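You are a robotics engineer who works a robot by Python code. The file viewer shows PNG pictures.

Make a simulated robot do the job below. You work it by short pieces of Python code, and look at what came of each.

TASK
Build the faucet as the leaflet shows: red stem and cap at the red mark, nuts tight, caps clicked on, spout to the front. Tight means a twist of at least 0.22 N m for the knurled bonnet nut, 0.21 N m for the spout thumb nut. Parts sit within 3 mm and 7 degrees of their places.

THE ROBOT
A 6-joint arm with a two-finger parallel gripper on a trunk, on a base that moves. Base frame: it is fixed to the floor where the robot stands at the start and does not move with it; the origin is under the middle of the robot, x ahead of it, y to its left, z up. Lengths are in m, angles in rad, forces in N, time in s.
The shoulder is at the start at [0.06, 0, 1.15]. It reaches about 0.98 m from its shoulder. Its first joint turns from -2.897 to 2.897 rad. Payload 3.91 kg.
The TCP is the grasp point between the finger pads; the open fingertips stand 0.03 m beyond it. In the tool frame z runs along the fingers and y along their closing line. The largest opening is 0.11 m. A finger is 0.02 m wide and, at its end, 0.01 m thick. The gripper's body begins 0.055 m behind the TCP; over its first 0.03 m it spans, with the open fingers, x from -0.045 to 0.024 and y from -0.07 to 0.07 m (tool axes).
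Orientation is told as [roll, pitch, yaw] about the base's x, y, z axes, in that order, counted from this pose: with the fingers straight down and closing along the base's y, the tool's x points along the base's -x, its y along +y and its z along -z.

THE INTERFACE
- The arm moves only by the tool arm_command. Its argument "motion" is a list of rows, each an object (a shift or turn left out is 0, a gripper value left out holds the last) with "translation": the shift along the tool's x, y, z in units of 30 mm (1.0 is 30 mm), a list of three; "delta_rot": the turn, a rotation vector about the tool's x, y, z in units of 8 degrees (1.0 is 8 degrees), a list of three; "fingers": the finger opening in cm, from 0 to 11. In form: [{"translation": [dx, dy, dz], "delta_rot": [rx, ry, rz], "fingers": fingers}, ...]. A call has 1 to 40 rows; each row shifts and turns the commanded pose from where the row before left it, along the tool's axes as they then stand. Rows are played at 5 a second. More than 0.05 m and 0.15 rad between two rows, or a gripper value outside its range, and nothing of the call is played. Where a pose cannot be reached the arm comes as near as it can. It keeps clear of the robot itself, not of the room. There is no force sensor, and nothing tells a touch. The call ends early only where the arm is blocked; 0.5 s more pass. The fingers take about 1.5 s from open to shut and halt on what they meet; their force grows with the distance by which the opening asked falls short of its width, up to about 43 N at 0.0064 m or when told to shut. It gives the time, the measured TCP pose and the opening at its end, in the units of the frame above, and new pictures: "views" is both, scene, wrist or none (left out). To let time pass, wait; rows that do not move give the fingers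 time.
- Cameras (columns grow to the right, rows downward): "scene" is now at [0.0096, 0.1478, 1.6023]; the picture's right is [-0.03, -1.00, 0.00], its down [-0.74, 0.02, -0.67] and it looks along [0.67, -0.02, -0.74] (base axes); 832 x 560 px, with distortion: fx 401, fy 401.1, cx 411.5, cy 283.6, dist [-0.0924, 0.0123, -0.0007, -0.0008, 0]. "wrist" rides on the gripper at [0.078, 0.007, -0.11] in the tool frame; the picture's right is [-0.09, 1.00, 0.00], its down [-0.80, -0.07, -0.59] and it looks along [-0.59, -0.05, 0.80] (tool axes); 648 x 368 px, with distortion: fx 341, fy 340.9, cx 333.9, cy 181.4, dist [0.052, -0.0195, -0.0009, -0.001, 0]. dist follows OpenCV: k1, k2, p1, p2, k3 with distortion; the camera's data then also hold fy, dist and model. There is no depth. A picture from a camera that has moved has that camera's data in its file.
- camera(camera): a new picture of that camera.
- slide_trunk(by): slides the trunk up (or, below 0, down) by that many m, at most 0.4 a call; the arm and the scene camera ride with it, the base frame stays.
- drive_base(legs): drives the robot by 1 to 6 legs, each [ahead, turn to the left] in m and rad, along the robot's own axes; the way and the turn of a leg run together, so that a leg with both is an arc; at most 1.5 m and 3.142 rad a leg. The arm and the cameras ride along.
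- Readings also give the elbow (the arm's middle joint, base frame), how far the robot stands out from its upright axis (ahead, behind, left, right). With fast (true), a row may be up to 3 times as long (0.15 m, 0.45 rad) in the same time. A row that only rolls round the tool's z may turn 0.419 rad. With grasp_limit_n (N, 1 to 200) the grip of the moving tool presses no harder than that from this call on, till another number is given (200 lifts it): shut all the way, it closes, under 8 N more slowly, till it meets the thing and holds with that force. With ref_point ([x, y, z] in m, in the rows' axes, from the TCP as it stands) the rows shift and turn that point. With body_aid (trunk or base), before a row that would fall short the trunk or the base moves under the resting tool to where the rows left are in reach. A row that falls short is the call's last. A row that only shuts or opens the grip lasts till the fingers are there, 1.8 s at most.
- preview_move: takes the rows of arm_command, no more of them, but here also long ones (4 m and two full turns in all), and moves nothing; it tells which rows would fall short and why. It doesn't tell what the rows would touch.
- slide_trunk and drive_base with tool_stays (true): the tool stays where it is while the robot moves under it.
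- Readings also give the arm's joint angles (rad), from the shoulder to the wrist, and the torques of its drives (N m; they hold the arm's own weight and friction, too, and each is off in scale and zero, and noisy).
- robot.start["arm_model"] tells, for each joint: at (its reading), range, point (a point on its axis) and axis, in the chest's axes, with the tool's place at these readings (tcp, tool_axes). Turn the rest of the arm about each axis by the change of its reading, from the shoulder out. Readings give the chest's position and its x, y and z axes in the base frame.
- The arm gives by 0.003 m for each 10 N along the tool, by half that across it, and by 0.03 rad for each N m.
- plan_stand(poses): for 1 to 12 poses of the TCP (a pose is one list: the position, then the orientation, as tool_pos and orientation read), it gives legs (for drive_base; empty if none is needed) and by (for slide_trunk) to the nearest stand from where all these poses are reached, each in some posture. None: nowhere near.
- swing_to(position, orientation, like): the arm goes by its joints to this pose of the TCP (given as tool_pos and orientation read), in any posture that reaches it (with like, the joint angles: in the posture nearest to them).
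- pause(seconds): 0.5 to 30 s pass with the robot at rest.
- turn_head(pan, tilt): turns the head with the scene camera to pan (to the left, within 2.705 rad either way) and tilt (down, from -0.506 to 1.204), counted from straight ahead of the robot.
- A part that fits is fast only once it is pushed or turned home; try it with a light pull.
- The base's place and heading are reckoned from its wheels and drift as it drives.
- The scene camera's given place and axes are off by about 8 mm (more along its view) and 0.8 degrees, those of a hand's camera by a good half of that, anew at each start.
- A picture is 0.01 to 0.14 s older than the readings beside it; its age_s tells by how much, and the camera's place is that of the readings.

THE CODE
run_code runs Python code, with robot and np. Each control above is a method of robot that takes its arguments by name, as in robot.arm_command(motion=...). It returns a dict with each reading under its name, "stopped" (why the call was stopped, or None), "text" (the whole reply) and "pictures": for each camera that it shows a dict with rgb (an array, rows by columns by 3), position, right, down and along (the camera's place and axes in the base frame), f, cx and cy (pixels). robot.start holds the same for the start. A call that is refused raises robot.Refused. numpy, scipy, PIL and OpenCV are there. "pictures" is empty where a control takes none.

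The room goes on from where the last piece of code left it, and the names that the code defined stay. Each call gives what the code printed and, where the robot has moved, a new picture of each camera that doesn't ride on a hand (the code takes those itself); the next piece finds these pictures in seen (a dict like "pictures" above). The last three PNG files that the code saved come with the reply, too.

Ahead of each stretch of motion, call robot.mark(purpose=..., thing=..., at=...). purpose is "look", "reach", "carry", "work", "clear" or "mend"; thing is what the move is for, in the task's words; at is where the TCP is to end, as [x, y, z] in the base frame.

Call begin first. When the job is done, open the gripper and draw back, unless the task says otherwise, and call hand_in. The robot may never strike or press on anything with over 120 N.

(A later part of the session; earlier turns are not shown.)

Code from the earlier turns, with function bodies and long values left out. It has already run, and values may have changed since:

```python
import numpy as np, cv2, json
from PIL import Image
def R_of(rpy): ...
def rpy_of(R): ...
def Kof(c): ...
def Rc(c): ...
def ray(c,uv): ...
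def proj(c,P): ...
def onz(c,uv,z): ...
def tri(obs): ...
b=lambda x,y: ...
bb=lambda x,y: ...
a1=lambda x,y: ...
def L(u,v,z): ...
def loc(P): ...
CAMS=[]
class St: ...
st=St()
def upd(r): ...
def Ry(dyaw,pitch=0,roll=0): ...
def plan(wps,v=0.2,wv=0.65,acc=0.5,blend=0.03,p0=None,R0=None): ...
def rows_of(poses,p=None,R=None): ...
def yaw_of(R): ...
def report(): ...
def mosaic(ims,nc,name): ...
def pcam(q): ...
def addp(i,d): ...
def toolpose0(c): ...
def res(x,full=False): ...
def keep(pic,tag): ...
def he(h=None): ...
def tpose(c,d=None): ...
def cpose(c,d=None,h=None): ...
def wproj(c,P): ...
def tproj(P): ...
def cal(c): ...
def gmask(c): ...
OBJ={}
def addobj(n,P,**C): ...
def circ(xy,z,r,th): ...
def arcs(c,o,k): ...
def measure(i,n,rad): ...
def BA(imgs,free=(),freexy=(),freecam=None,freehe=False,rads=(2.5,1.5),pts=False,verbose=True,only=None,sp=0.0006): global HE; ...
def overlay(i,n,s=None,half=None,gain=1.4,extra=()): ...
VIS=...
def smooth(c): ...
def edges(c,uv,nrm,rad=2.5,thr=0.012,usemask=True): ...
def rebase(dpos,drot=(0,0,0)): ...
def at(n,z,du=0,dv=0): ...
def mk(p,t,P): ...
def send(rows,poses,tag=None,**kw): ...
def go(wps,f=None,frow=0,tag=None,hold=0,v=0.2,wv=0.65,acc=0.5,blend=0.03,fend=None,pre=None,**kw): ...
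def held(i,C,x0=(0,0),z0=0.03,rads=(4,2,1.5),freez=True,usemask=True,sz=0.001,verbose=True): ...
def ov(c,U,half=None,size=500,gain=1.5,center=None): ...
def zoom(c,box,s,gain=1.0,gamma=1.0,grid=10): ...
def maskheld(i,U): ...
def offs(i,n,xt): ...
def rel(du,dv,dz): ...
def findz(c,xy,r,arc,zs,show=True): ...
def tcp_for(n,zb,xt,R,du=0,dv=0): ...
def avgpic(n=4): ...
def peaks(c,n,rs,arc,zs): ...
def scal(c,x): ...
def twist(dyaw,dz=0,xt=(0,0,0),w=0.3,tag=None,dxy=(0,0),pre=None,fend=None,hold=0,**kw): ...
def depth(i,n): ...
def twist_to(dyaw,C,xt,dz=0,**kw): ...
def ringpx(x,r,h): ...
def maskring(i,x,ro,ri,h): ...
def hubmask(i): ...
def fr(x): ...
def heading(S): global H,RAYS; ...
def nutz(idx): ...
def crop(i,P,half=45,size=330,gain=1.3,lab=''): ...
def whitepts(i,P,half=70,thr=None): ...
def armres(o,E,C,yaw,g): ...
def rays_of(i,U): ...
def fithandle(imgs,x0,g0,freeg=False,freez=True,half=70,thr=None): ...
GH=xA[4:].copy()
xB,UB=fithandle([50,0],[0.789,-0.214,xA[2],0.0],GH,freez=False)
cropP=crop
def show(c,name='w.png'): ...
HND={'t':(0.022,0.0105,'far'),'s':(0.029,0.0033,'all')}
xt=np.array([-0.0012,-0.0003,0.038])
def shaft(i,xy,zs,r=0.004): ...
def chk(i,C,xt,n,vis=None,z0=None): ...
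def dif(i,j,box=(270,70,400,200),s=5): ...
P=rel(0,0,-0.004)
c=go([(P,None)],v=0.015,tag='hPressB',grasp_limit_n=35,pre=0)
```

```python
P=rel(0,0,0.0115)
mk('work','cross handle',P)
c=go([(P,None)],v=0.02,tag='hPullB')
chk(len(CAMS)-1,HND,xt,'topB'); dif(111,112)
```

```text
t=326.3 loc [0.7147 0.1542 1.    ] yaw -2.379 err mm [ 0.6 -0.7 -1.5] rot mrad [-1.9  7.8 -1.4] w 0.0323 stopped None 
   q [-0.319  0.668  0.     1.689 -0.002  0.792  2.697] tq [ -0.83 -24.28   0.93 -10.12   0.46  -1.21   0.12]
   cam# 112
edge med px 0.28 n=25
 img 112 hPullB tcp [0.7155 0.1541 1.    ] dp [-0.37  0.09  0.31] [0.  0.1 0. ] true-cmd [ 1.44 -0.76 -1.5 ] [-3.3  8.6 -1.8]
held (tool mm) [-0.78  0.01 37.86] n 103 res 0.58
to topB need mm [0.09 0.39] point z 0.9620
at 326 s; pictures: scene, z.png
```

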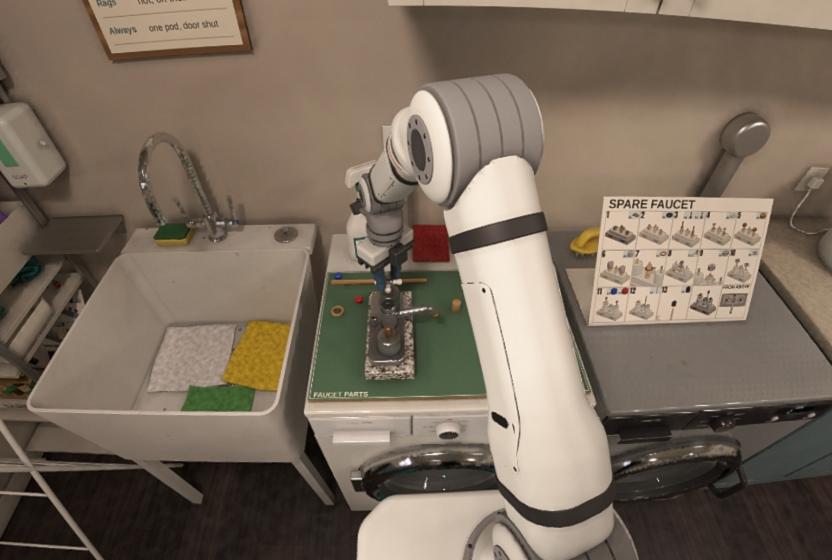

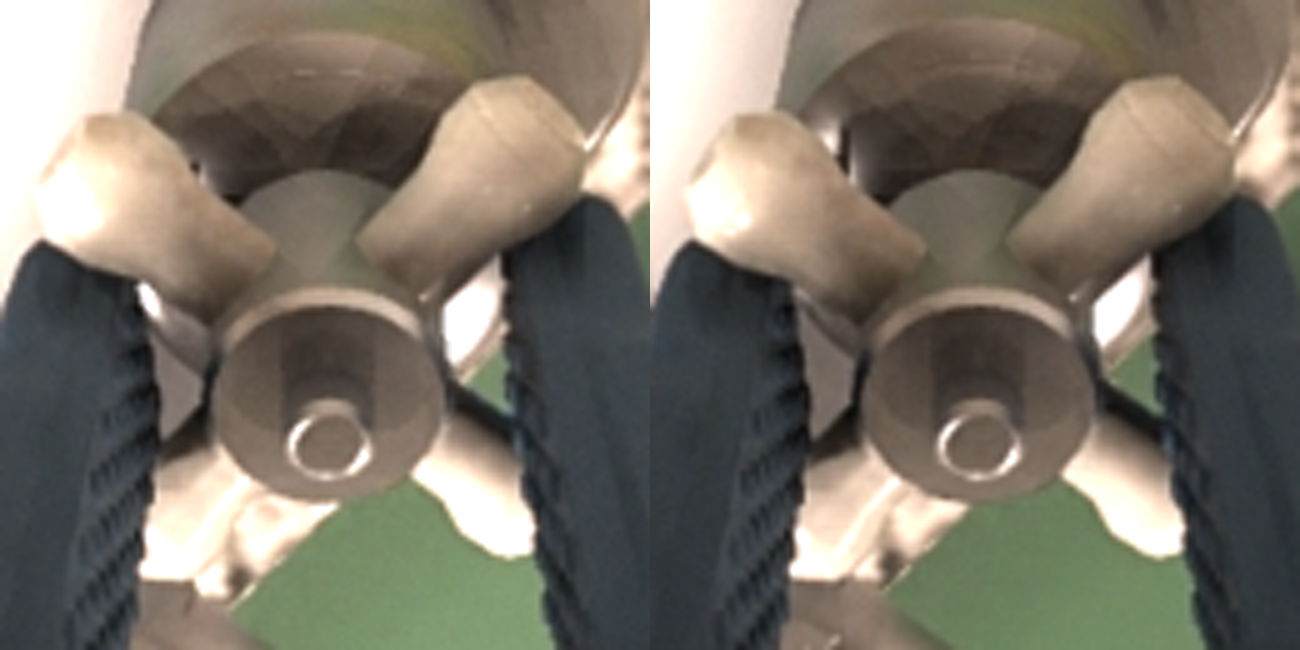

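```python
P=rel(0,0,-0.0165)
mk('work','cross handle',P)
c=go([(P,None)],v=0.025,tag='hPressB2',grasp_limit_n=45,f=0)
chk(len(CAMS)-1,HND,xt,'topB'); dif(111,113)
```

```text
t=327.6 loc [0.7147 0.155  0.9954] yaw -2.380 err mm [ 0.7  0.1 10.4] rot mrad [-4.3 -1.3 -2.4] w 0.0313 stopped None 
   q [-0.321  0.677  0.     1.689 -0.009  0.775  2.705] tq [-1.1  -8.61  0.63 -4.03  0.51 -1.99  0.22]
   cam# 113
edge med px 0.29 n=25
 img 113 hPressB2 tcp [0.715  0.1544 0.996 ] dp [-0.31 -0.25  0.28] [-0.   0.1  0.1] true-cmd [ 0.95 -0.52 11.  ] [-5.6 -2.2 -2.6]
held (tool mm) [-0.73 -0.02 37.89] n 101 res 0.61
to topB need mm [0.17 0.23] point z 0.9580
at 328 s; pictures: scene, z.png
```

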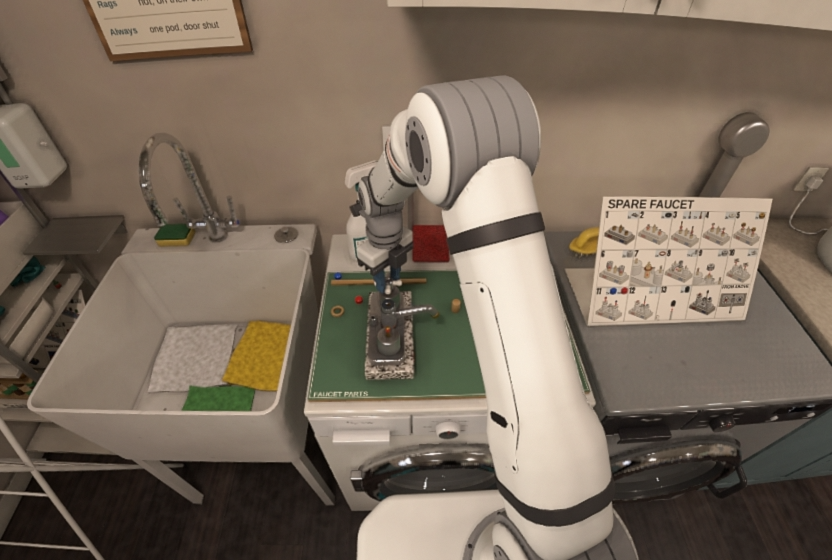

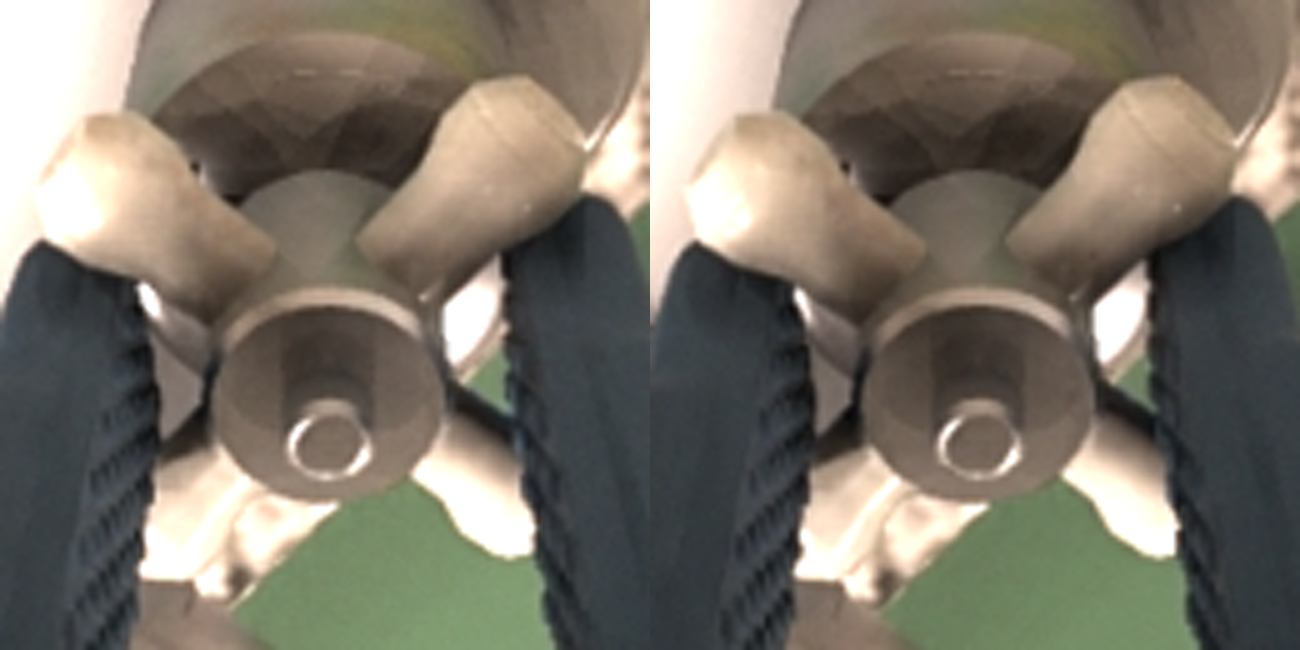

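```python
mk('clear','cross handle',rel(0,0,0.05))
go([(rel(0,0,0.0105),None)],v=0.04,fend=5.0)
yB=xB[3]+np.radians(-45); RB2=Ry(yB)
Ph=L(xB[0],xB[1],0.935)
mk('reach','cross handle',L(xB[0],xB[1],0.899))
c=go([(rel(0,0,0.045),None),(L(xB[0]-0.01,xB[1]+0.01,1.03),RB2),(Ph,RB2)],tag='hoverHB',blend=0.025)
show(c)
i=len(CAMS)-1
xB1,U2=fithandle([i],list(xB[:4]),GH,freez=False,half=80)
print(loc(tpose(CAMS[i])[0]))
ov(CAMS[i],U2[0],80,500).save('m.png')
```

```text
t=329.1 loc [0.7158 0.1537 0.9961] yaw -2.379 err mm [ 1.7 -1.2  0.6] rot mrad [ 3.5 -0.8 -1.4] w 0.0503 stopped None 
   q [-0.318  0.674  0.     1.695  0.003  0.773  2.691] tq [  0.48 -22.57   0.85  -7.55   0.3   -0.44   0.11]
t=333.0 loc [ 0.7919 -0.2154  0.9361] yaw -1.000 err mm [-0.9 -1.3  1.1] rot mrad [-0.5  0.8  2.9] w 0.0503 stopped None 
   q [ 0.302  0.927  0.     1.379 -0.002  0.838  0.698] tq [  0.07 -25.57   0.68  -8.64   0.21  -0.39   0.24]
   cam# 114
handle [ 0.7919 -0.2161  0.8753] yaw deg -12.6 g [ 4.48  6.31 23.75] n [254] med mm 0.15
[ 0.7911 -0.2149  0.9354]
at 333 s; pictures: scene, w.png, m.png
```

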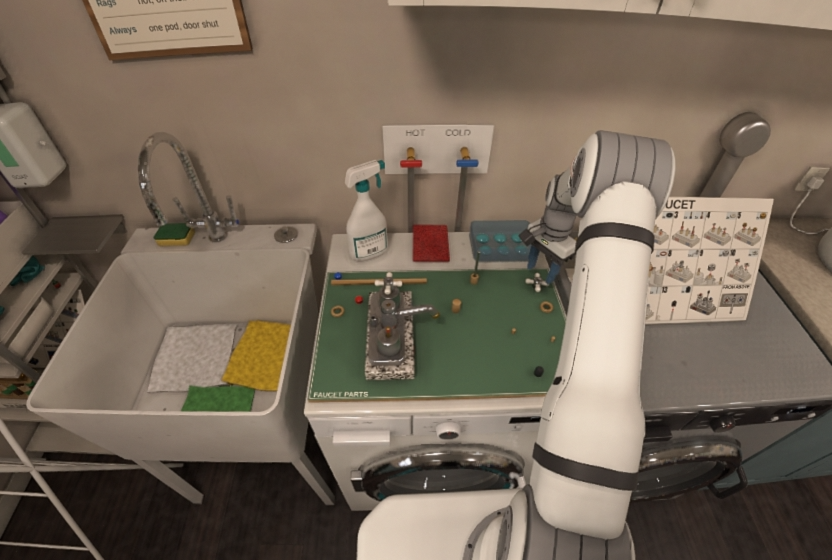

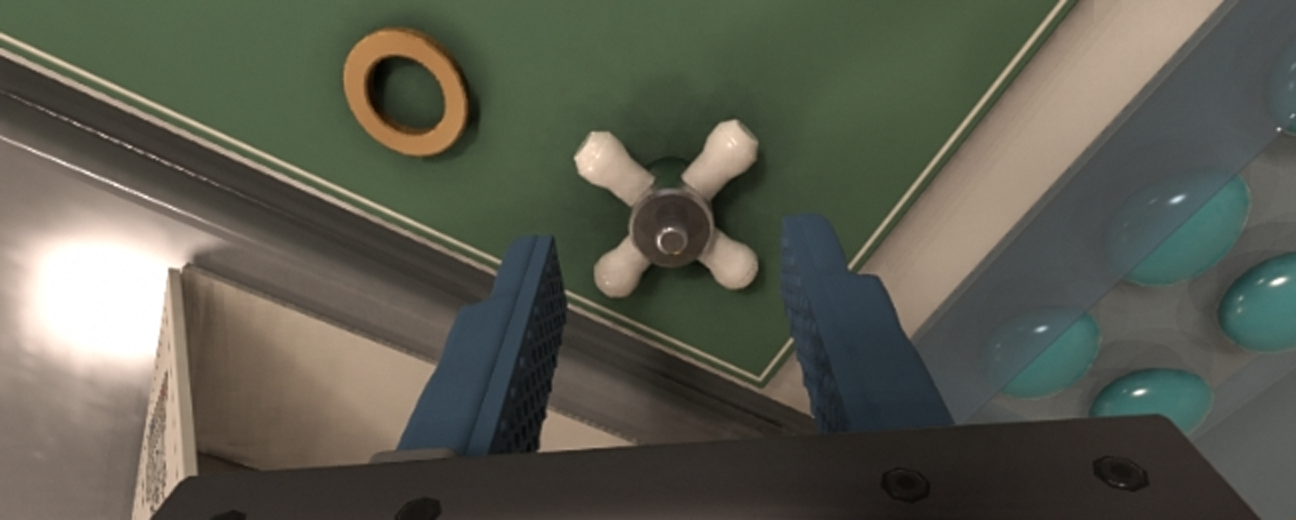

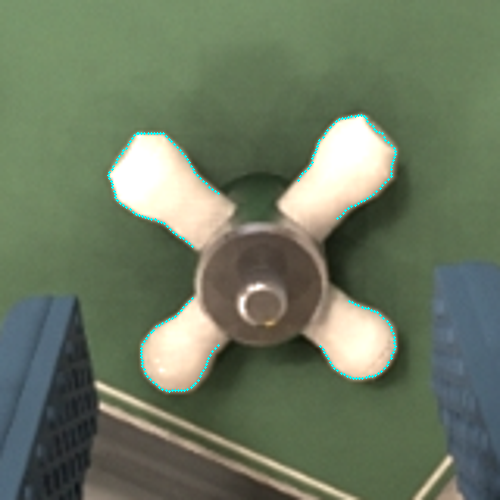

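```python
cc=cal(CAMS[114])
E=[loc(onz(cc,b(*p),0.86)) for p in [(172,270),(190,266),(635,440)]]
print(E)
if max(e[1] for e in E)<-0.302:
    P=rel(0.0002,-0.0003,-0.0358)
    mk('reach','cross handle',P)
    c=go([(P,None)],v=0.1,fend=0,grasp_limit_n=35,tag='gripHB')
    show(c)
    p,R=tpose(c)
    xh,U=fithandle([len(CAMS)-1],list(xB1[:4]),GH,freez=False,half=80)
    print('tool', np.round(R.T@(L(*xh[:3])-p)*1000,2))
    x_,U=held(len(CAMS)-1,HND,x0=(-0.001,-0.0003),z0=0.038,usemask=False,freez=False)
```

```text
[array([ 0.6709, -0.3091,  0.86  ]), array([ 0.6754, -0.3052,  0.86  ]), array([ 0.8258, -0.3076,  0.86  ])]
t=335.7 loc [ 0.7932 -0.2134  0.8966] yaw -1.000 err mm [ 0.2  1.1 -2.6] rot mrad [-0.5  0.8  2.9] w 0.0324 stopped None 
   q [ 0.3    0.991  0.     1.365 -0.002  0.787  0.7  ] tq [  0.66 -27.11   0.72  -7.88   0.19  -0.26   0.18]
   cam# 115
handle [ 0.793  -0.2132  0.8753] yaw deg -12.6 g [ 4.48  6.31 23.75] n [247] med mm 0.19
tool [ 0.23 -0.33 21.54]
held (tool mm) [-2.49 -0.39 38.  ] n 107 res 0.26
at 336 s; pictures: scene, w.png
```

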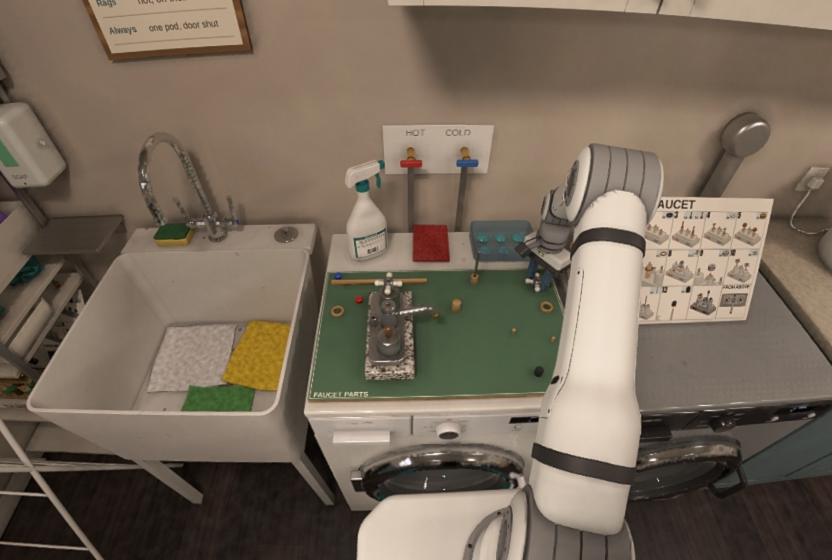

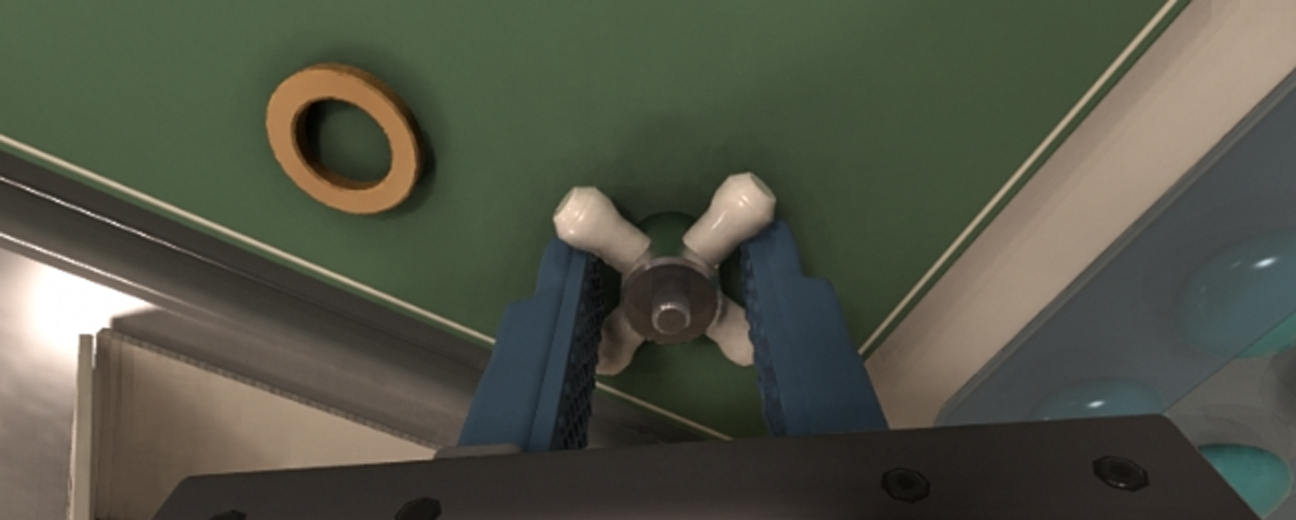

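```python
xt=np.array([-0.0012,-0.0003,0.037])
dy=xh[3]-yaw_of(tpose(CAMS[115])[1]); print(np.degrees(dy))
RR=Ry(np.radians(-0.8)-dy)
P=tcp_for('topR',0.983,xt,RR,du=-0.001,dv=0.0005)
mk('carry','cross handle',tcp_for('topR',0.959,xt,RR))
c=go([(rel(-0.005,0.01,0.14),None),(P+[0,0,0.022],RR),(P,RR)],tag='hOverR',blend=0.06)
show(c); i=len(CAMS)-1
x_,U=chk(i,HND,xt,'topR')
Us=shaft(i,OBJ['topR']['xy'],np.linspace(0.945,0.975,11))
Ub=tproj(np.array([[xt[0]+0.0117*np.cos(t),xt[1]+0.0117*np.sin(t),xt[2]] for t in np.linspace(-1.5,1.5,15)]))
mosaic([overlay(i,'guide',450),ov(CAMS[i],np.r_[Us,Ub],30,450,1.6),ov(CAMS[i],U,40,450)],3,'m.png')
```

```text
44.714853592171956
t=339.5 loc [0.593  0.1567 1.018 ] yaw -0.798 err mm [ 1.  -0.2 -2. ] rot mrad [-2.8  0.  -3.6] w 0.0321 stopped None 
   q [-0.41   0.426  0.     2.077 -0.003  0.637  1.21 ] tq [  0.43 -17.32   0.8   -7.02   0.25  -0.38   0.11]
   cam# 116
edge med px 0.23 n=20
 img 116 hOverR tcp [0.5927 0.1573 1.0178] dp [-0.07  0.52 -0.08] [0.1 0.  0.1] true-cmd [ 0.77  0.39 -2.19] [-3.3  0.4 -2.9]
held (tool mm) [-1.08 -0.19 37.08] n 100 res 0.32
to topR need mm [ 0.25 -0.76] point z 0.9808
at 340 s; pictures: scene, w.png, m.png
```

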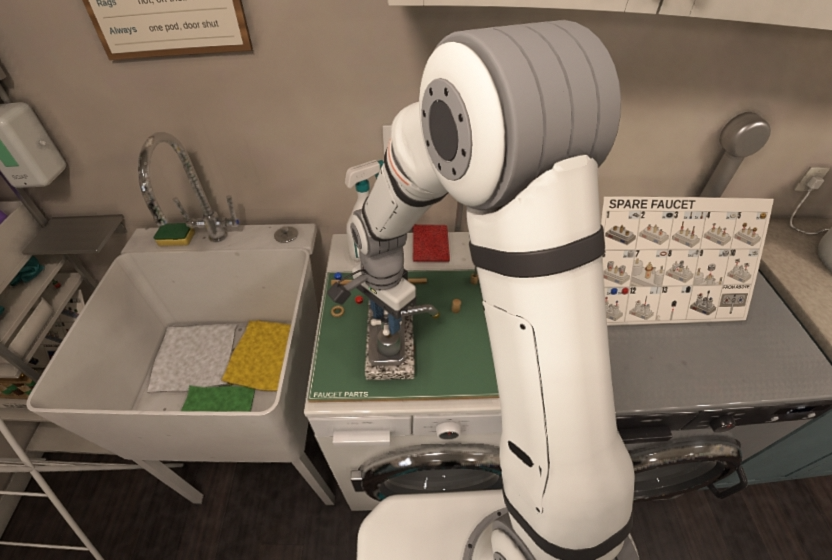

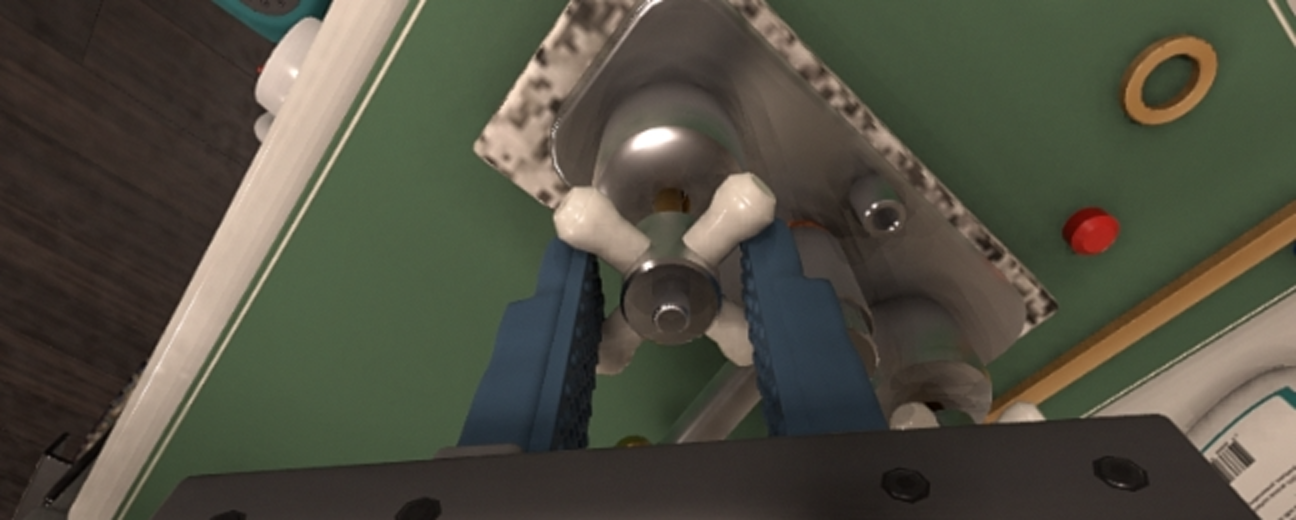

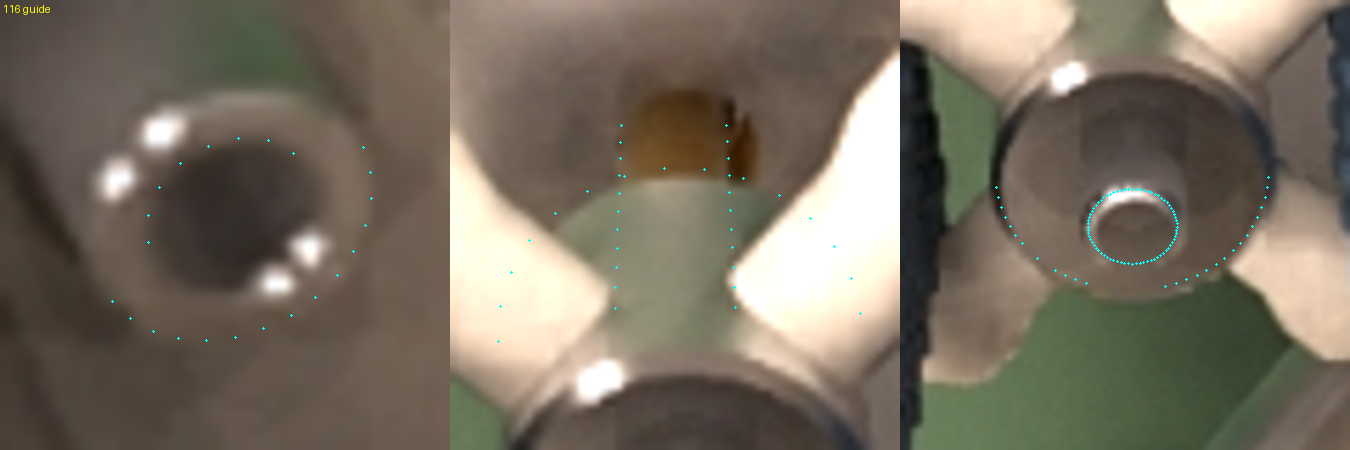

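```python
VIS[116]=['guide','ring','redcap']; BA([116]); d,z=offs(116,'topR',xt)
P=rel(d[0],d[1],-0.012)
mk('carry','cross handle',P)
c=go([(rel(d[0],d[1],-0.002),None),(P,None)],v=0.02,blend=0.002,tag='hDownR')
x_,U=chk(len(CAMS)-1,HND,xt,'topR',vis=['guide','ring','redcap'])
```

```text
edge med px 0.18 n=90
 img 116 hOverR tcp [0.5927 0.1576 1.0184] dp [-0.11  0.78  0.5 ] [ 0.8 -0.1  0.5] true-cmd [ 0.73  0.66 -1.6 ] [-2.7  0.2 -2.4]
to topR need mm [ 0.28 -1.06] point z 0.9814
t=340.8 loc [0.5931 0.155  1.0074] yaw -0.799 err mm [ 0.9 -0.8 -0.6] rot mrad [-5.7 -1.4 -4.6] w 0.0321 stopped None 
   q [-0.41   0.447  0.     2.084 -0.01   0.609  1.215] tq [ -1.64 -16.36   0.76  -6.46   0.66  -0.14   0.21]
   cam# 117
edge med px 0.13 n=87
 img 117 hDownR tcp [0.5926 0.1561 1.0077] dp [-0.07  0.29  0.39] [ 0.5 -0.1  0.5] true-cmd [ 0.33  0.27 -0.32] [-4.9 -3.2 -4.2]
held (tool mm) [-1.74 -0.49 36.65] n 98 res 0.39
to topR need mm [0.28 0.47] point z 0.9707
at 341 s; pictures: scene
```

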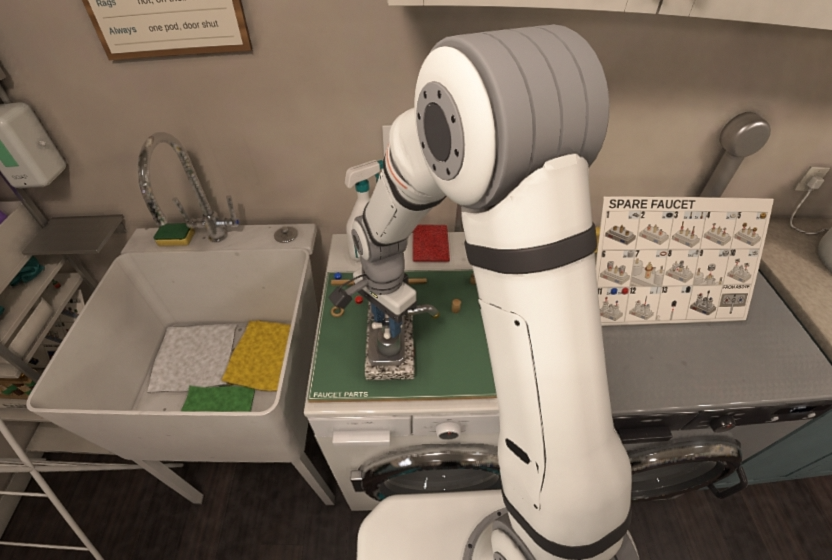

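```python
P=rel(0,0.0003,-0.021)
mk('work','cross handle',tcp_for('topR',0.959,xt,st.cR))
c=go([(P,None)],v=0.02,tag='hPressR',grasp_limit_n=45,f=0)
x_,U=chk(len(CAMS)-1,HND,xt,'topR',vis=['guide','ring','redcap']); show(c); dif(116,len(CAMS)-1)
```

```text
t=342.5 loc [0.5915 0.155  0.995 ] yaw -0.797 err mm [-0.7 -1.2  8. ] rot mrad [ 5.6 -8.5 -2.6] w 0.0311 stopped None 
   q [-0.405  0.473  0.     2.093  0.002  0.567  1.199] tq [-0.5  -6.05  0.86 -1.42  0.37 -0.17  0.17]
   cam# 118
edge med px 0.13 n=91
 img 118 hPressR tcp [0.5924 0.1554 0.9953] dp [-0.29  0.5   0.03] [ 0.5 -0.2  0.2] true-cmd [ 0.18 -0.79  8.25] [ 5.6 -9.  -3.3]
held (tool mm) [-1.85 -0.47 36.83] n 100 res 0.35
to topR need mm [0.21 0.85] point z 0.9583
at 343 s; pictures: scene, w.png, z.png
```

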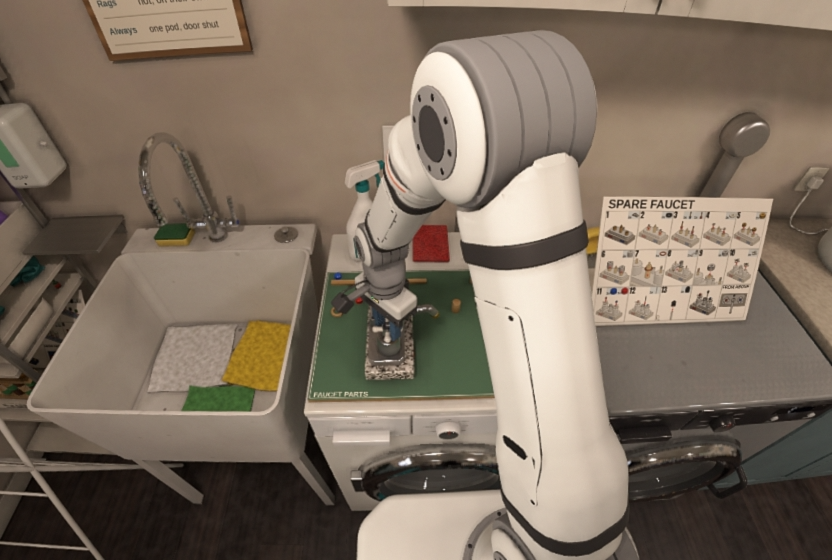

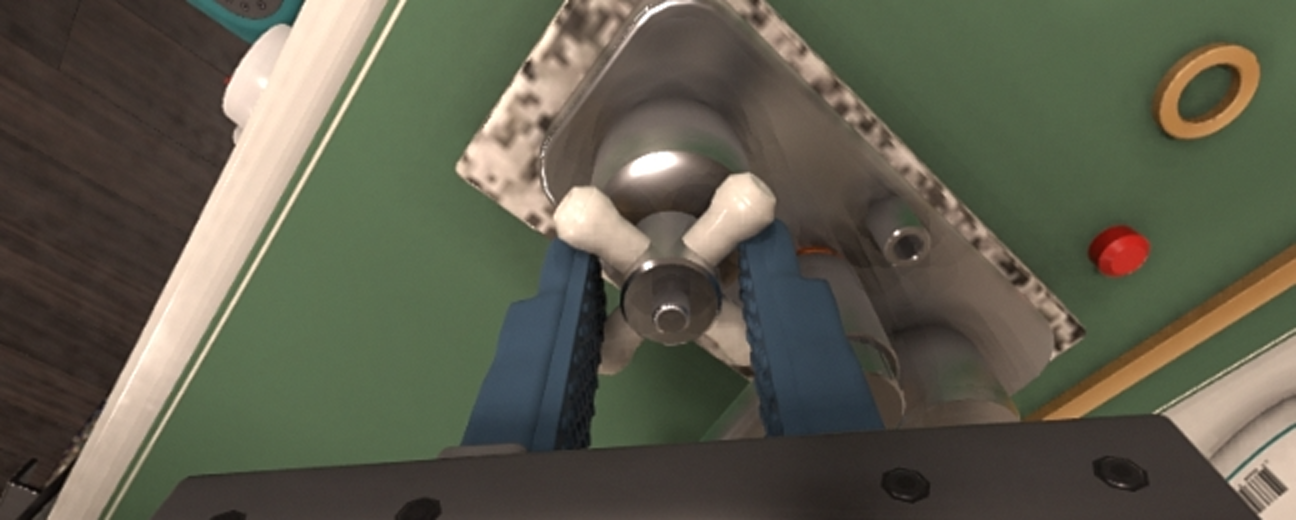

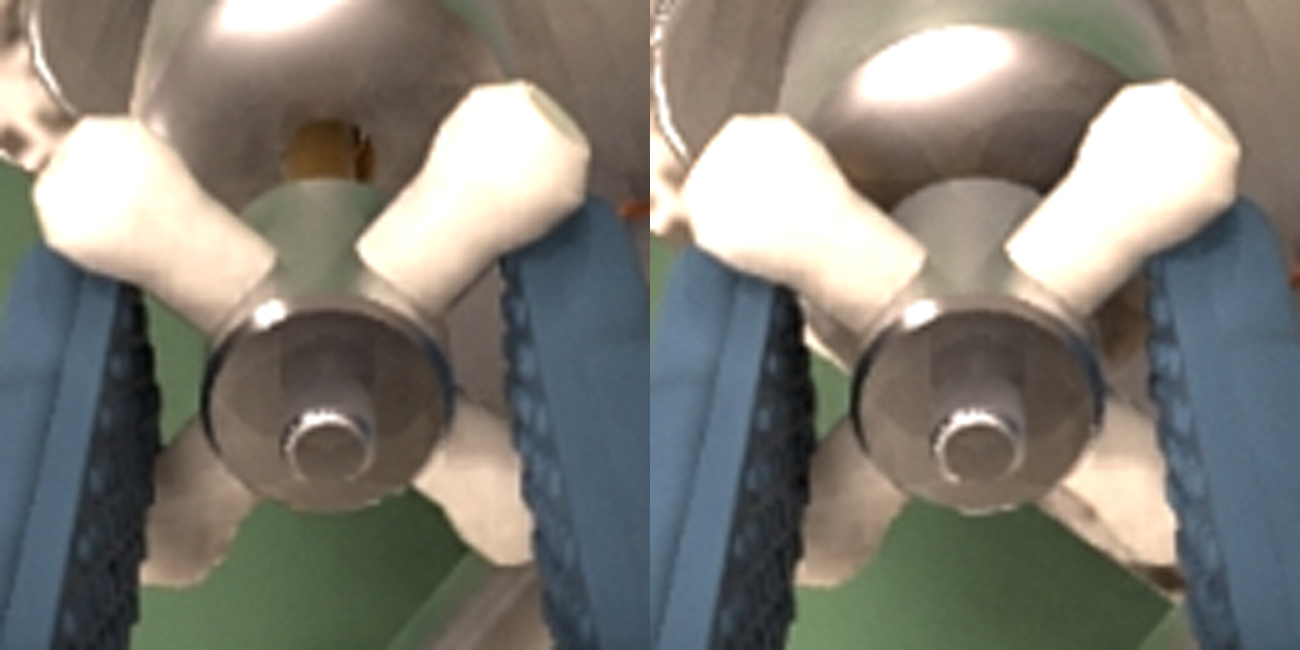

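```python
mk('clear','cross handle',rel(0,0,0.05))
go([(rel(0,0,0.008),None)],v=0.04,fend=5.0)
RC=Ry(np.radians(-120))
xt0=np.array([-0.001,-0.0003,0.034])
Ph=tcp_for('redcap',0.861+0.03,xt0,RC)
mk('reach','red cap',tcp_for('redcap',0.861,xt0,RC))
c=go([(rel(0,0,0.047),None),(np.r_[Ph[:2],1.04],RC),(Ph,RC)],tag='hoverRC',blend=0.025,f=3.2,frow=6)
show(c)
i=len(CAMS)-1; VIS[i]=['redcap','ring']; BA([i]); offs(i,'redcap',xt0)
mosaic([overlay(i,'redcap',450),overlay(i,'ring',450)],2,'m.png')
```

```text
t=343.8 loc [0.592  0.1558 0.9945] yaw -0.799 err mm [-0.2 -0.4 -0.5] rot mrad [ 0.   2.8 -4.6] w 0.0502 stopped None 
   q [-0.405  0.475  0.     2.087  0.007  0.581  1.196] tq [  0.58 -16.95   0.49  -6.87   0.28  -0.24   0.1 ]
t=347.7 loc [0.7626 0.2286 0.9254] yaw -2.097 err mm [ 0.2 -1.5  0.4] rot mrad [-1.  -1.7 -2.6] w 0.0320 stopped None 
   q [-0.408  0.925  0.     1.412 -0.005  0.803  2.508] tq [  0.19 -26.45   0.83  -7.77   0.19  -0.42   0.14]
   cam# 119
edge med px 0.12 n=118
 img 119 hoverRC tcp [0.7636 0.2298 0.9254] dp [ 1.03  0.87 -0.02] [ 0.  -0.2 -0.4] true-cmd [ 1.12 -0.29  0.35] [-2.8 -0.9 -2.6]
to redcap need mm [-1.15  0.39] point z 0.8914
at 348 s; pictures: scene, w.png, m.png
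```

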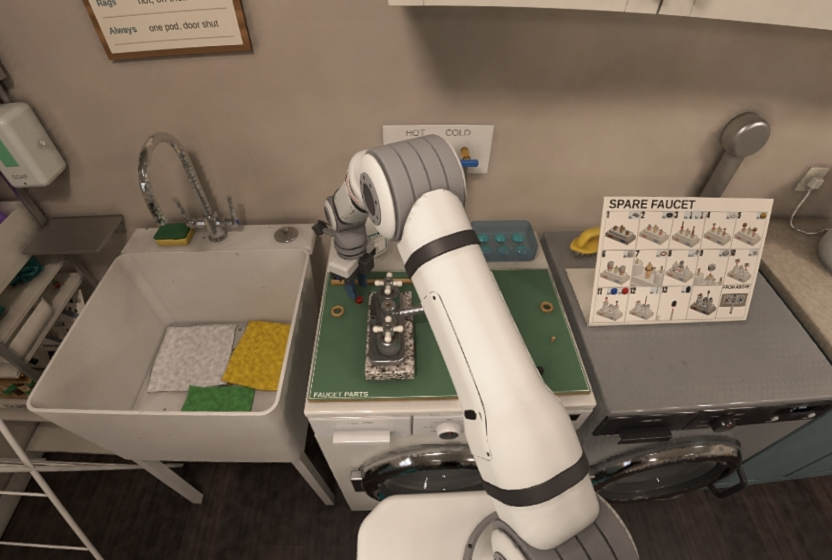

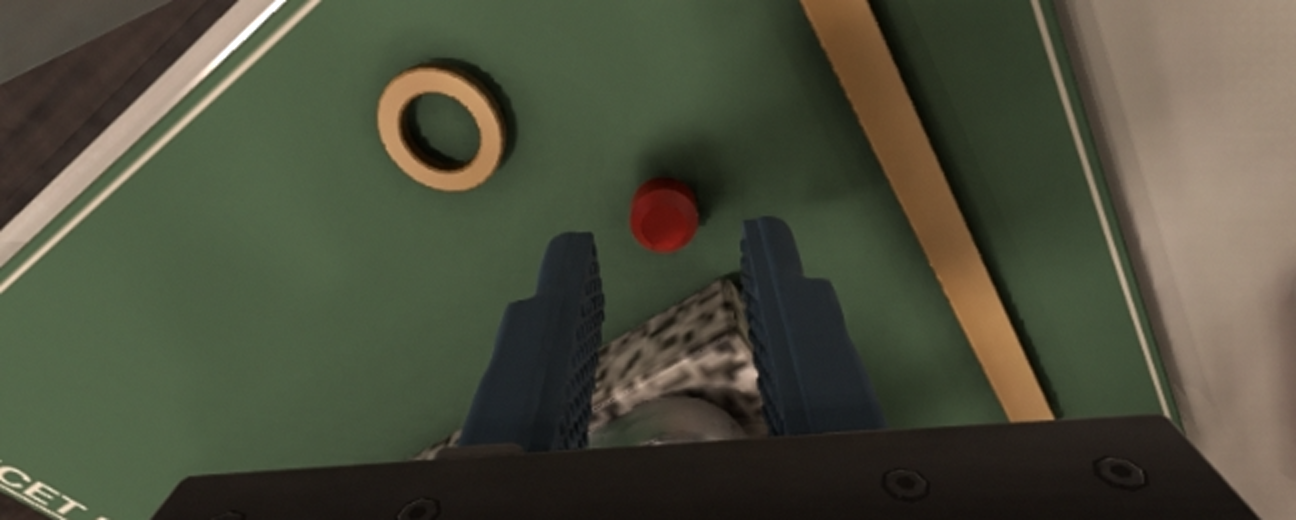

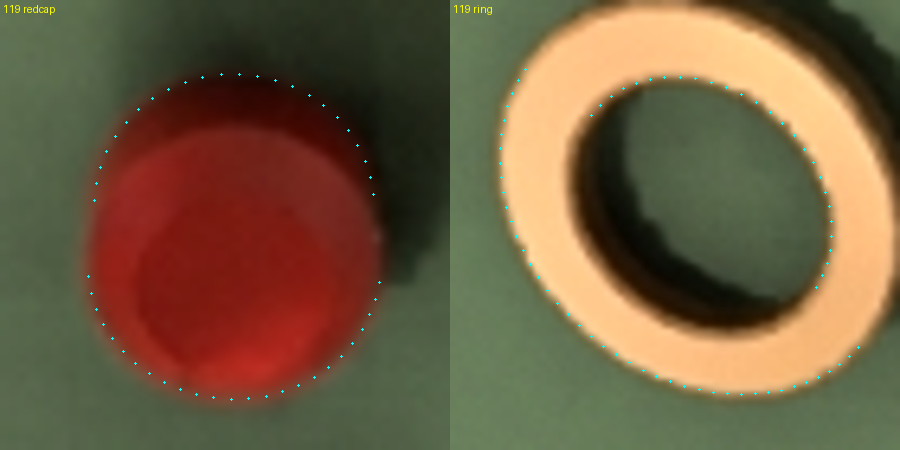

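```python
P=rel(-0.0011,0.0004,-0.0298)
mk('reach','red cap',P)
c=go([(P,None)],v=0.07,fend=0,grasp_limit_n=25,tag='gripRC')
show(c)
i=len(CAMS)-1; VIS[i]=['ring']; BA([i])
CAP={'t':(0.0084,0.0089,'far'),'b':(0.0,0.0089,'near')}
p,R=tpose(c)
x_,U=held(i,CAP,x0=(-0.001,-0.0003),z0=p[2]-0.8613,usemask=False,freez=False)
ov(c,U,32,600).save('m.png')
```

```text
t=350.0 loc [0.7624 0.23   0.8949] yaw -2.097 err mm [ 1.1 -0.5 -0.3] rot mrad [-1.  -1.7 -2.6] w 0.0167 stopped None 
   q [-0.41   0.977  0.     1.403 -0.005  0.761  2.51 ] tq [  0.27 -26.19   0.68  -8.06   0.21  -0.29   0.19]
   cam# 120
edge med px 0.12 n=77
 img 120 gripRC tcp [0.7629 0.2308 0.8948] dp [0.48 0.05 0.28] [ 0.   0.  -0.1] true-cmd [ 1.61  0.32 -0.4 ] [-3.  -1.4 -3.1]
held (tool mm) [-1.6  -0.05 33.5 ] n 72 res 0.34
at 350 s; pictures: scene, w.png, m.png
```

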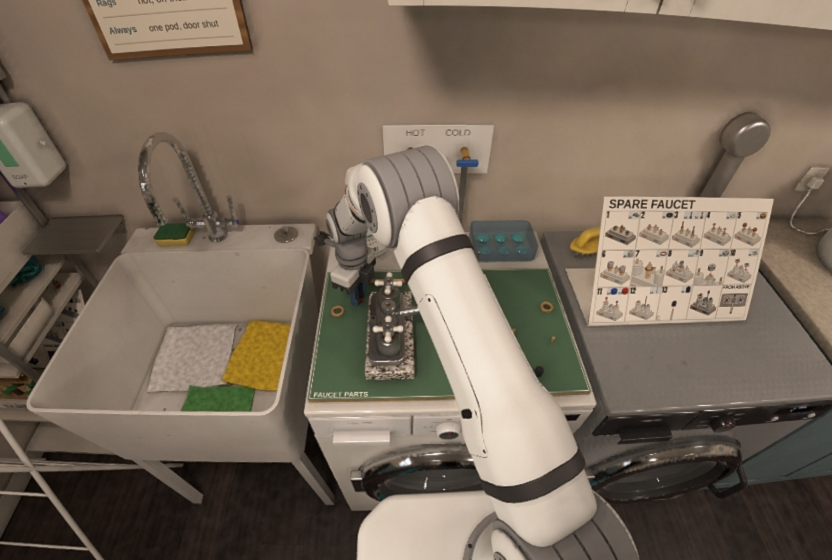

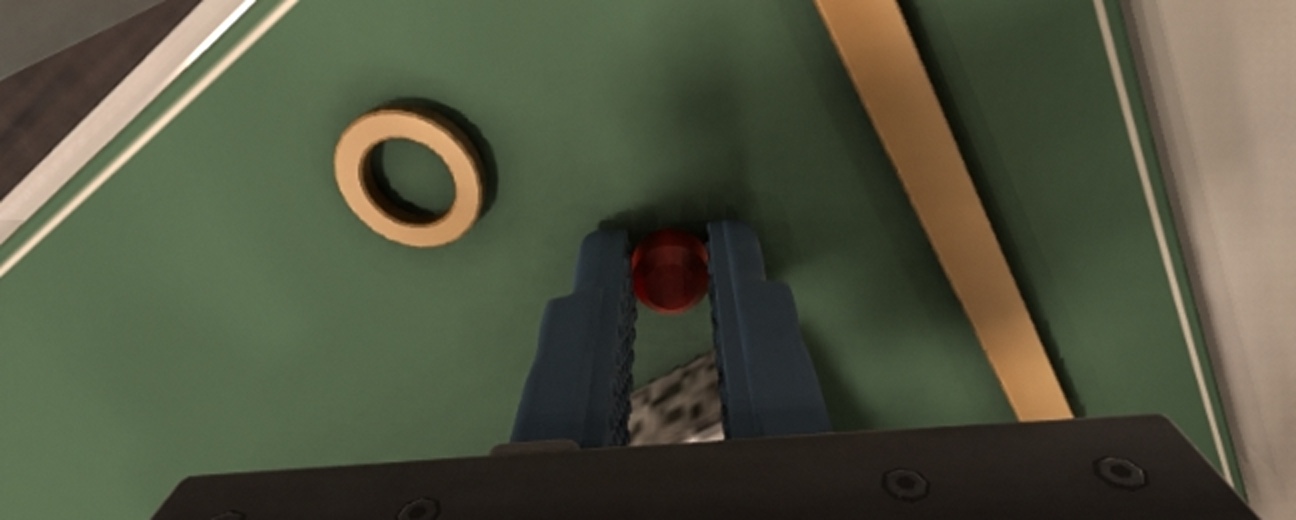

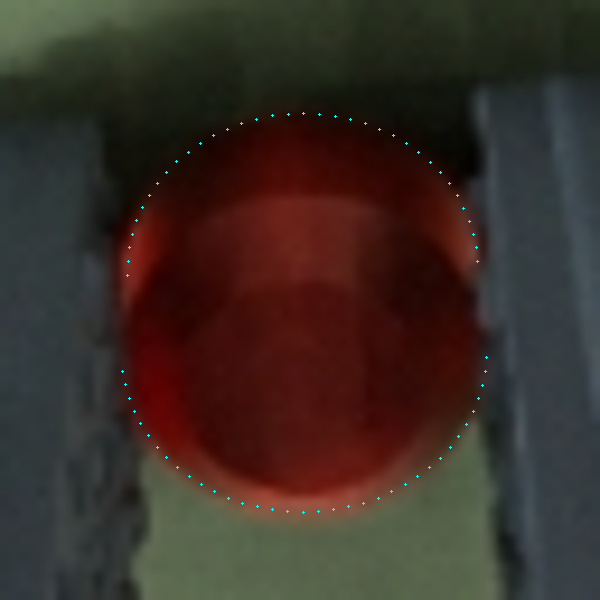

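```python
xt=x_.copy()
P=tcp_for('topR',0.998,xt,RC,du=-0.001,dv=0.0005)
mk('carry','red cap',tcp_for('topR',0.981,xt,RC))
c=go([(np.r_[st.cp[:2],1.05],None),(P+[0,0,0.018],RC),(P,RC)],tag='rcOver',blend=0.04)
show(c); i=len(CAMS)-1
x_,U=chk(i,CAP,xt,'topR')
xh,UH=fithandle([i],[0.5936,0.1554,0.973,np.radians(-0.8)],GH,freez=False,half=80)
mosaic([overlay(i,'guide',450),ov(c,UH[0],70,450,1.2),ov(c,U,40,450)],3,'m.png')
```

```text
t=352.8 loc [0.5943 0.1591 1.0296] yaw -2.097 err mm [ 0.8  1.8 -1.9] rot mrad [-2.5  3.7 -2.6] w 0.0167 stopped None 
   q [-0.41   0.41   0.     2.061  0.     0.675  2.505] tq [  0.09 -16.71   0.73  -7.5    0.17  -0.3    0.12]
   cam# 121
Traceback (most recent call last):
  File "code148", line 6, in <module>
    x_,U=chk(i,CAP,xt,'topR')
         ~~~^^^^^^^^^^^^^^^^^
  File "code136", line 5, in chk
    VIS[i]=vis or ['guide']; BA([i])
                             ~~^^^^^
  File "code12", line 112, in BA
    per=f(x,True); print('edge med px %.2f n=%d'%(np.median(np.abs(np.concatenate(per))),sum(map(len,per))))
                                                                   ~~~~~~~~~~~~~~^^^^^
ValueError: need at least one array to concatenate
at 353 s; pictures: scene, w.png
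```

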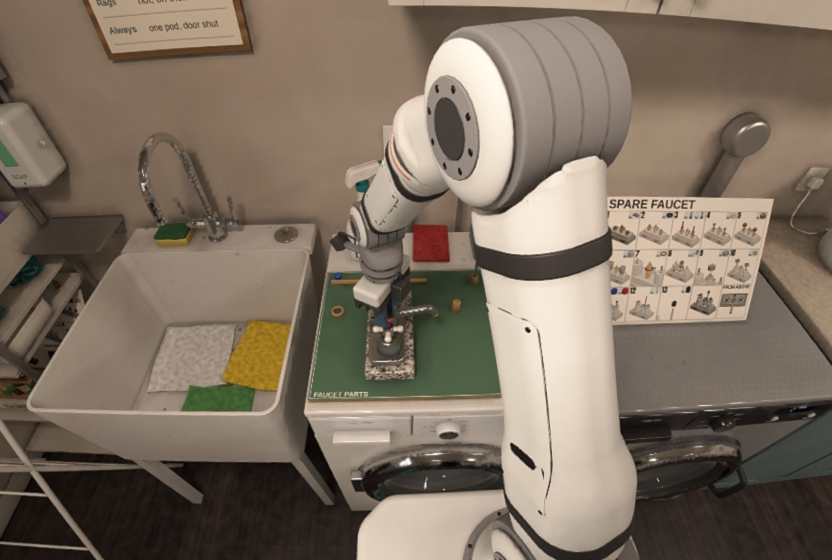

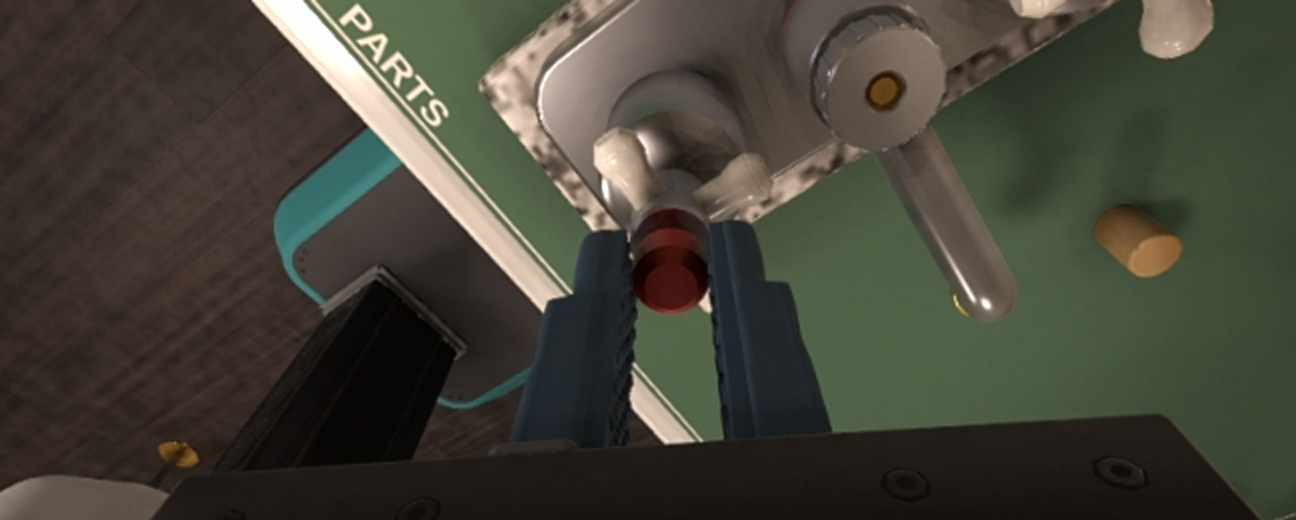

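```python
addobj('stud',np.r_[OBJ['post']['xy'],0],s=(0.9715,0.003,'all'))
VIS[121]=['stud']; BA([121])
x_,U=held(121,CAP,x0=xt[:2],z0=xt[2],usemask=False,freez=False)
offs(121,'topR',xt)
c=CAMS[121]
th=np.linspace(0,2*np.pi,40)
o=cal(c)['position']; a0=np.arctan2(*(o[:2]-OBJ['topR']['xy'])[::-1]); thn=a0+np.linspace(-1.5,1.5,19)
Uh=np.concatenate([wproj(c,circ(OBJ['topR']['xy'],z,r,thn)) for z,r in [(0.9585,0.0112),(0.9805,0.0105),(0.9805,0.0035),(0.9875,0.0035)]])
mosaic([overlay(121,'stud',600),ov(c,Uh,34,600,1.6,center=np.array([335,112])),ov(c,U,34,600,1.8),zoom(c,(301,78,369,146),600/68,1.8)],2,'m.png')
```

```text
edge med px 0.07 n=17
 img 121 rcOver tcp [0.5955 0.1586 1.03  ] dp [ 0.54 -0.31  0.15] [-0.  -0.1 -0. ] true-cmd [ 2.03  1.4  -1.48] [-2.2  3.8 -1.7]
held (tool mm) [-1.56 -0.01 33.5 ] n 69 res 0.17
to topR need mm [-0.9  -1.83] point z 0.9965
at 353 s; pictures: m.png
```

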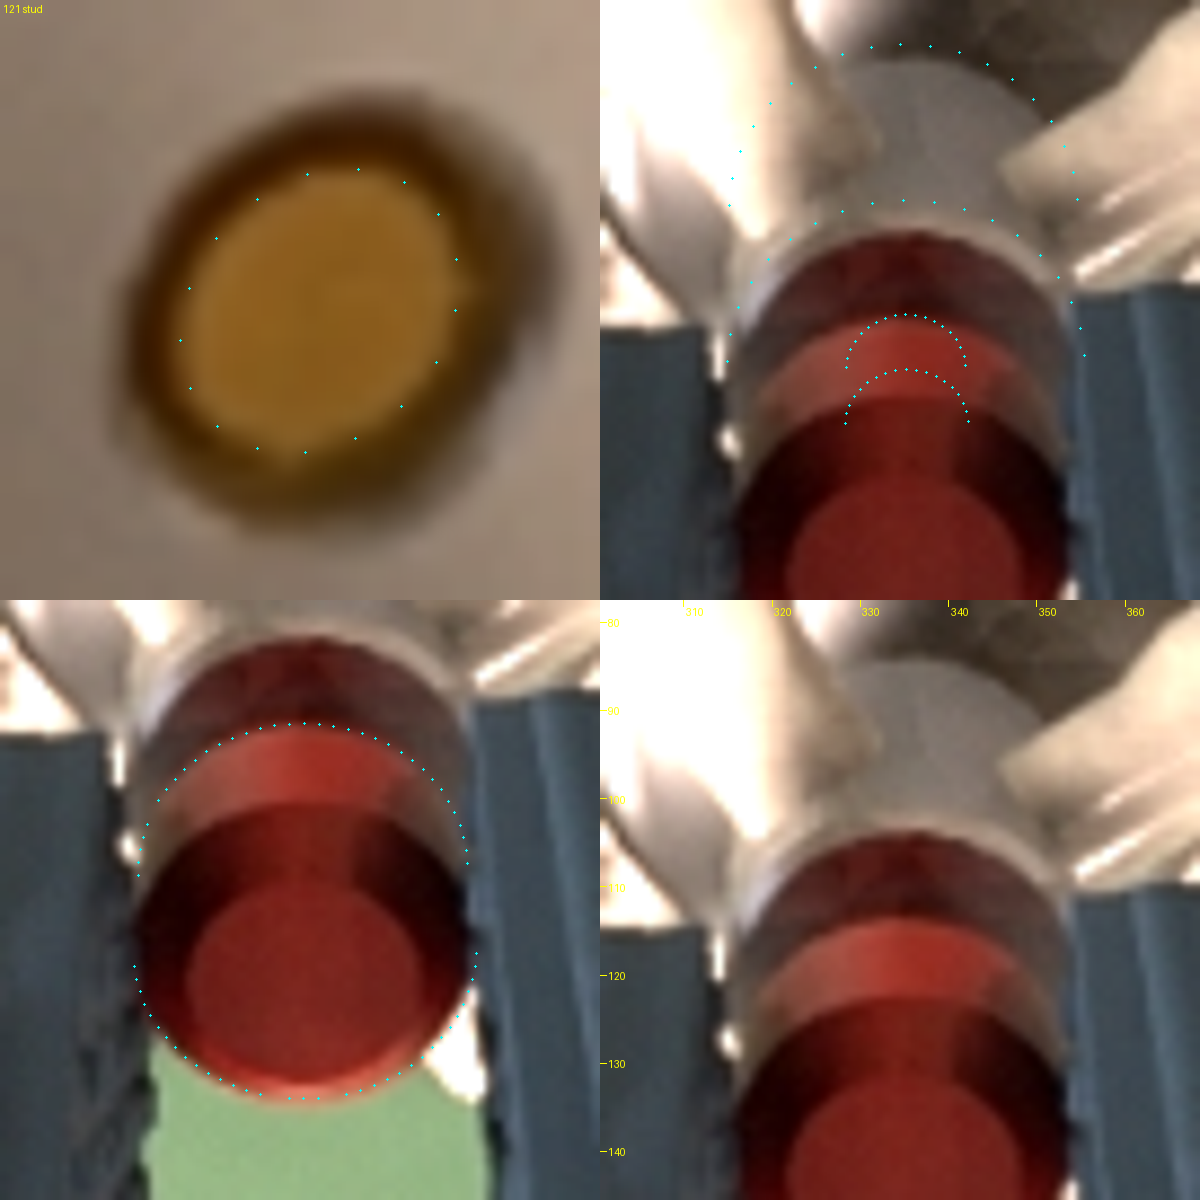

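```python
mosaic([cropP(105,L(0.786,-0.132,0.878),half=30,size=600,gain=1.6),cropP(114,L(0.792,-0.216,0.878),half=30,size=600,gain=1.6),cropP(71,L(0.786,-0.132,0.878),half=36,size=600,gain=1.5),cropP(50,L(0.792,-0.215,0.878),half=36,size=600,gain=1.5)],2,'m.png')
```

```text
at 353 s; pictures: m.png
```

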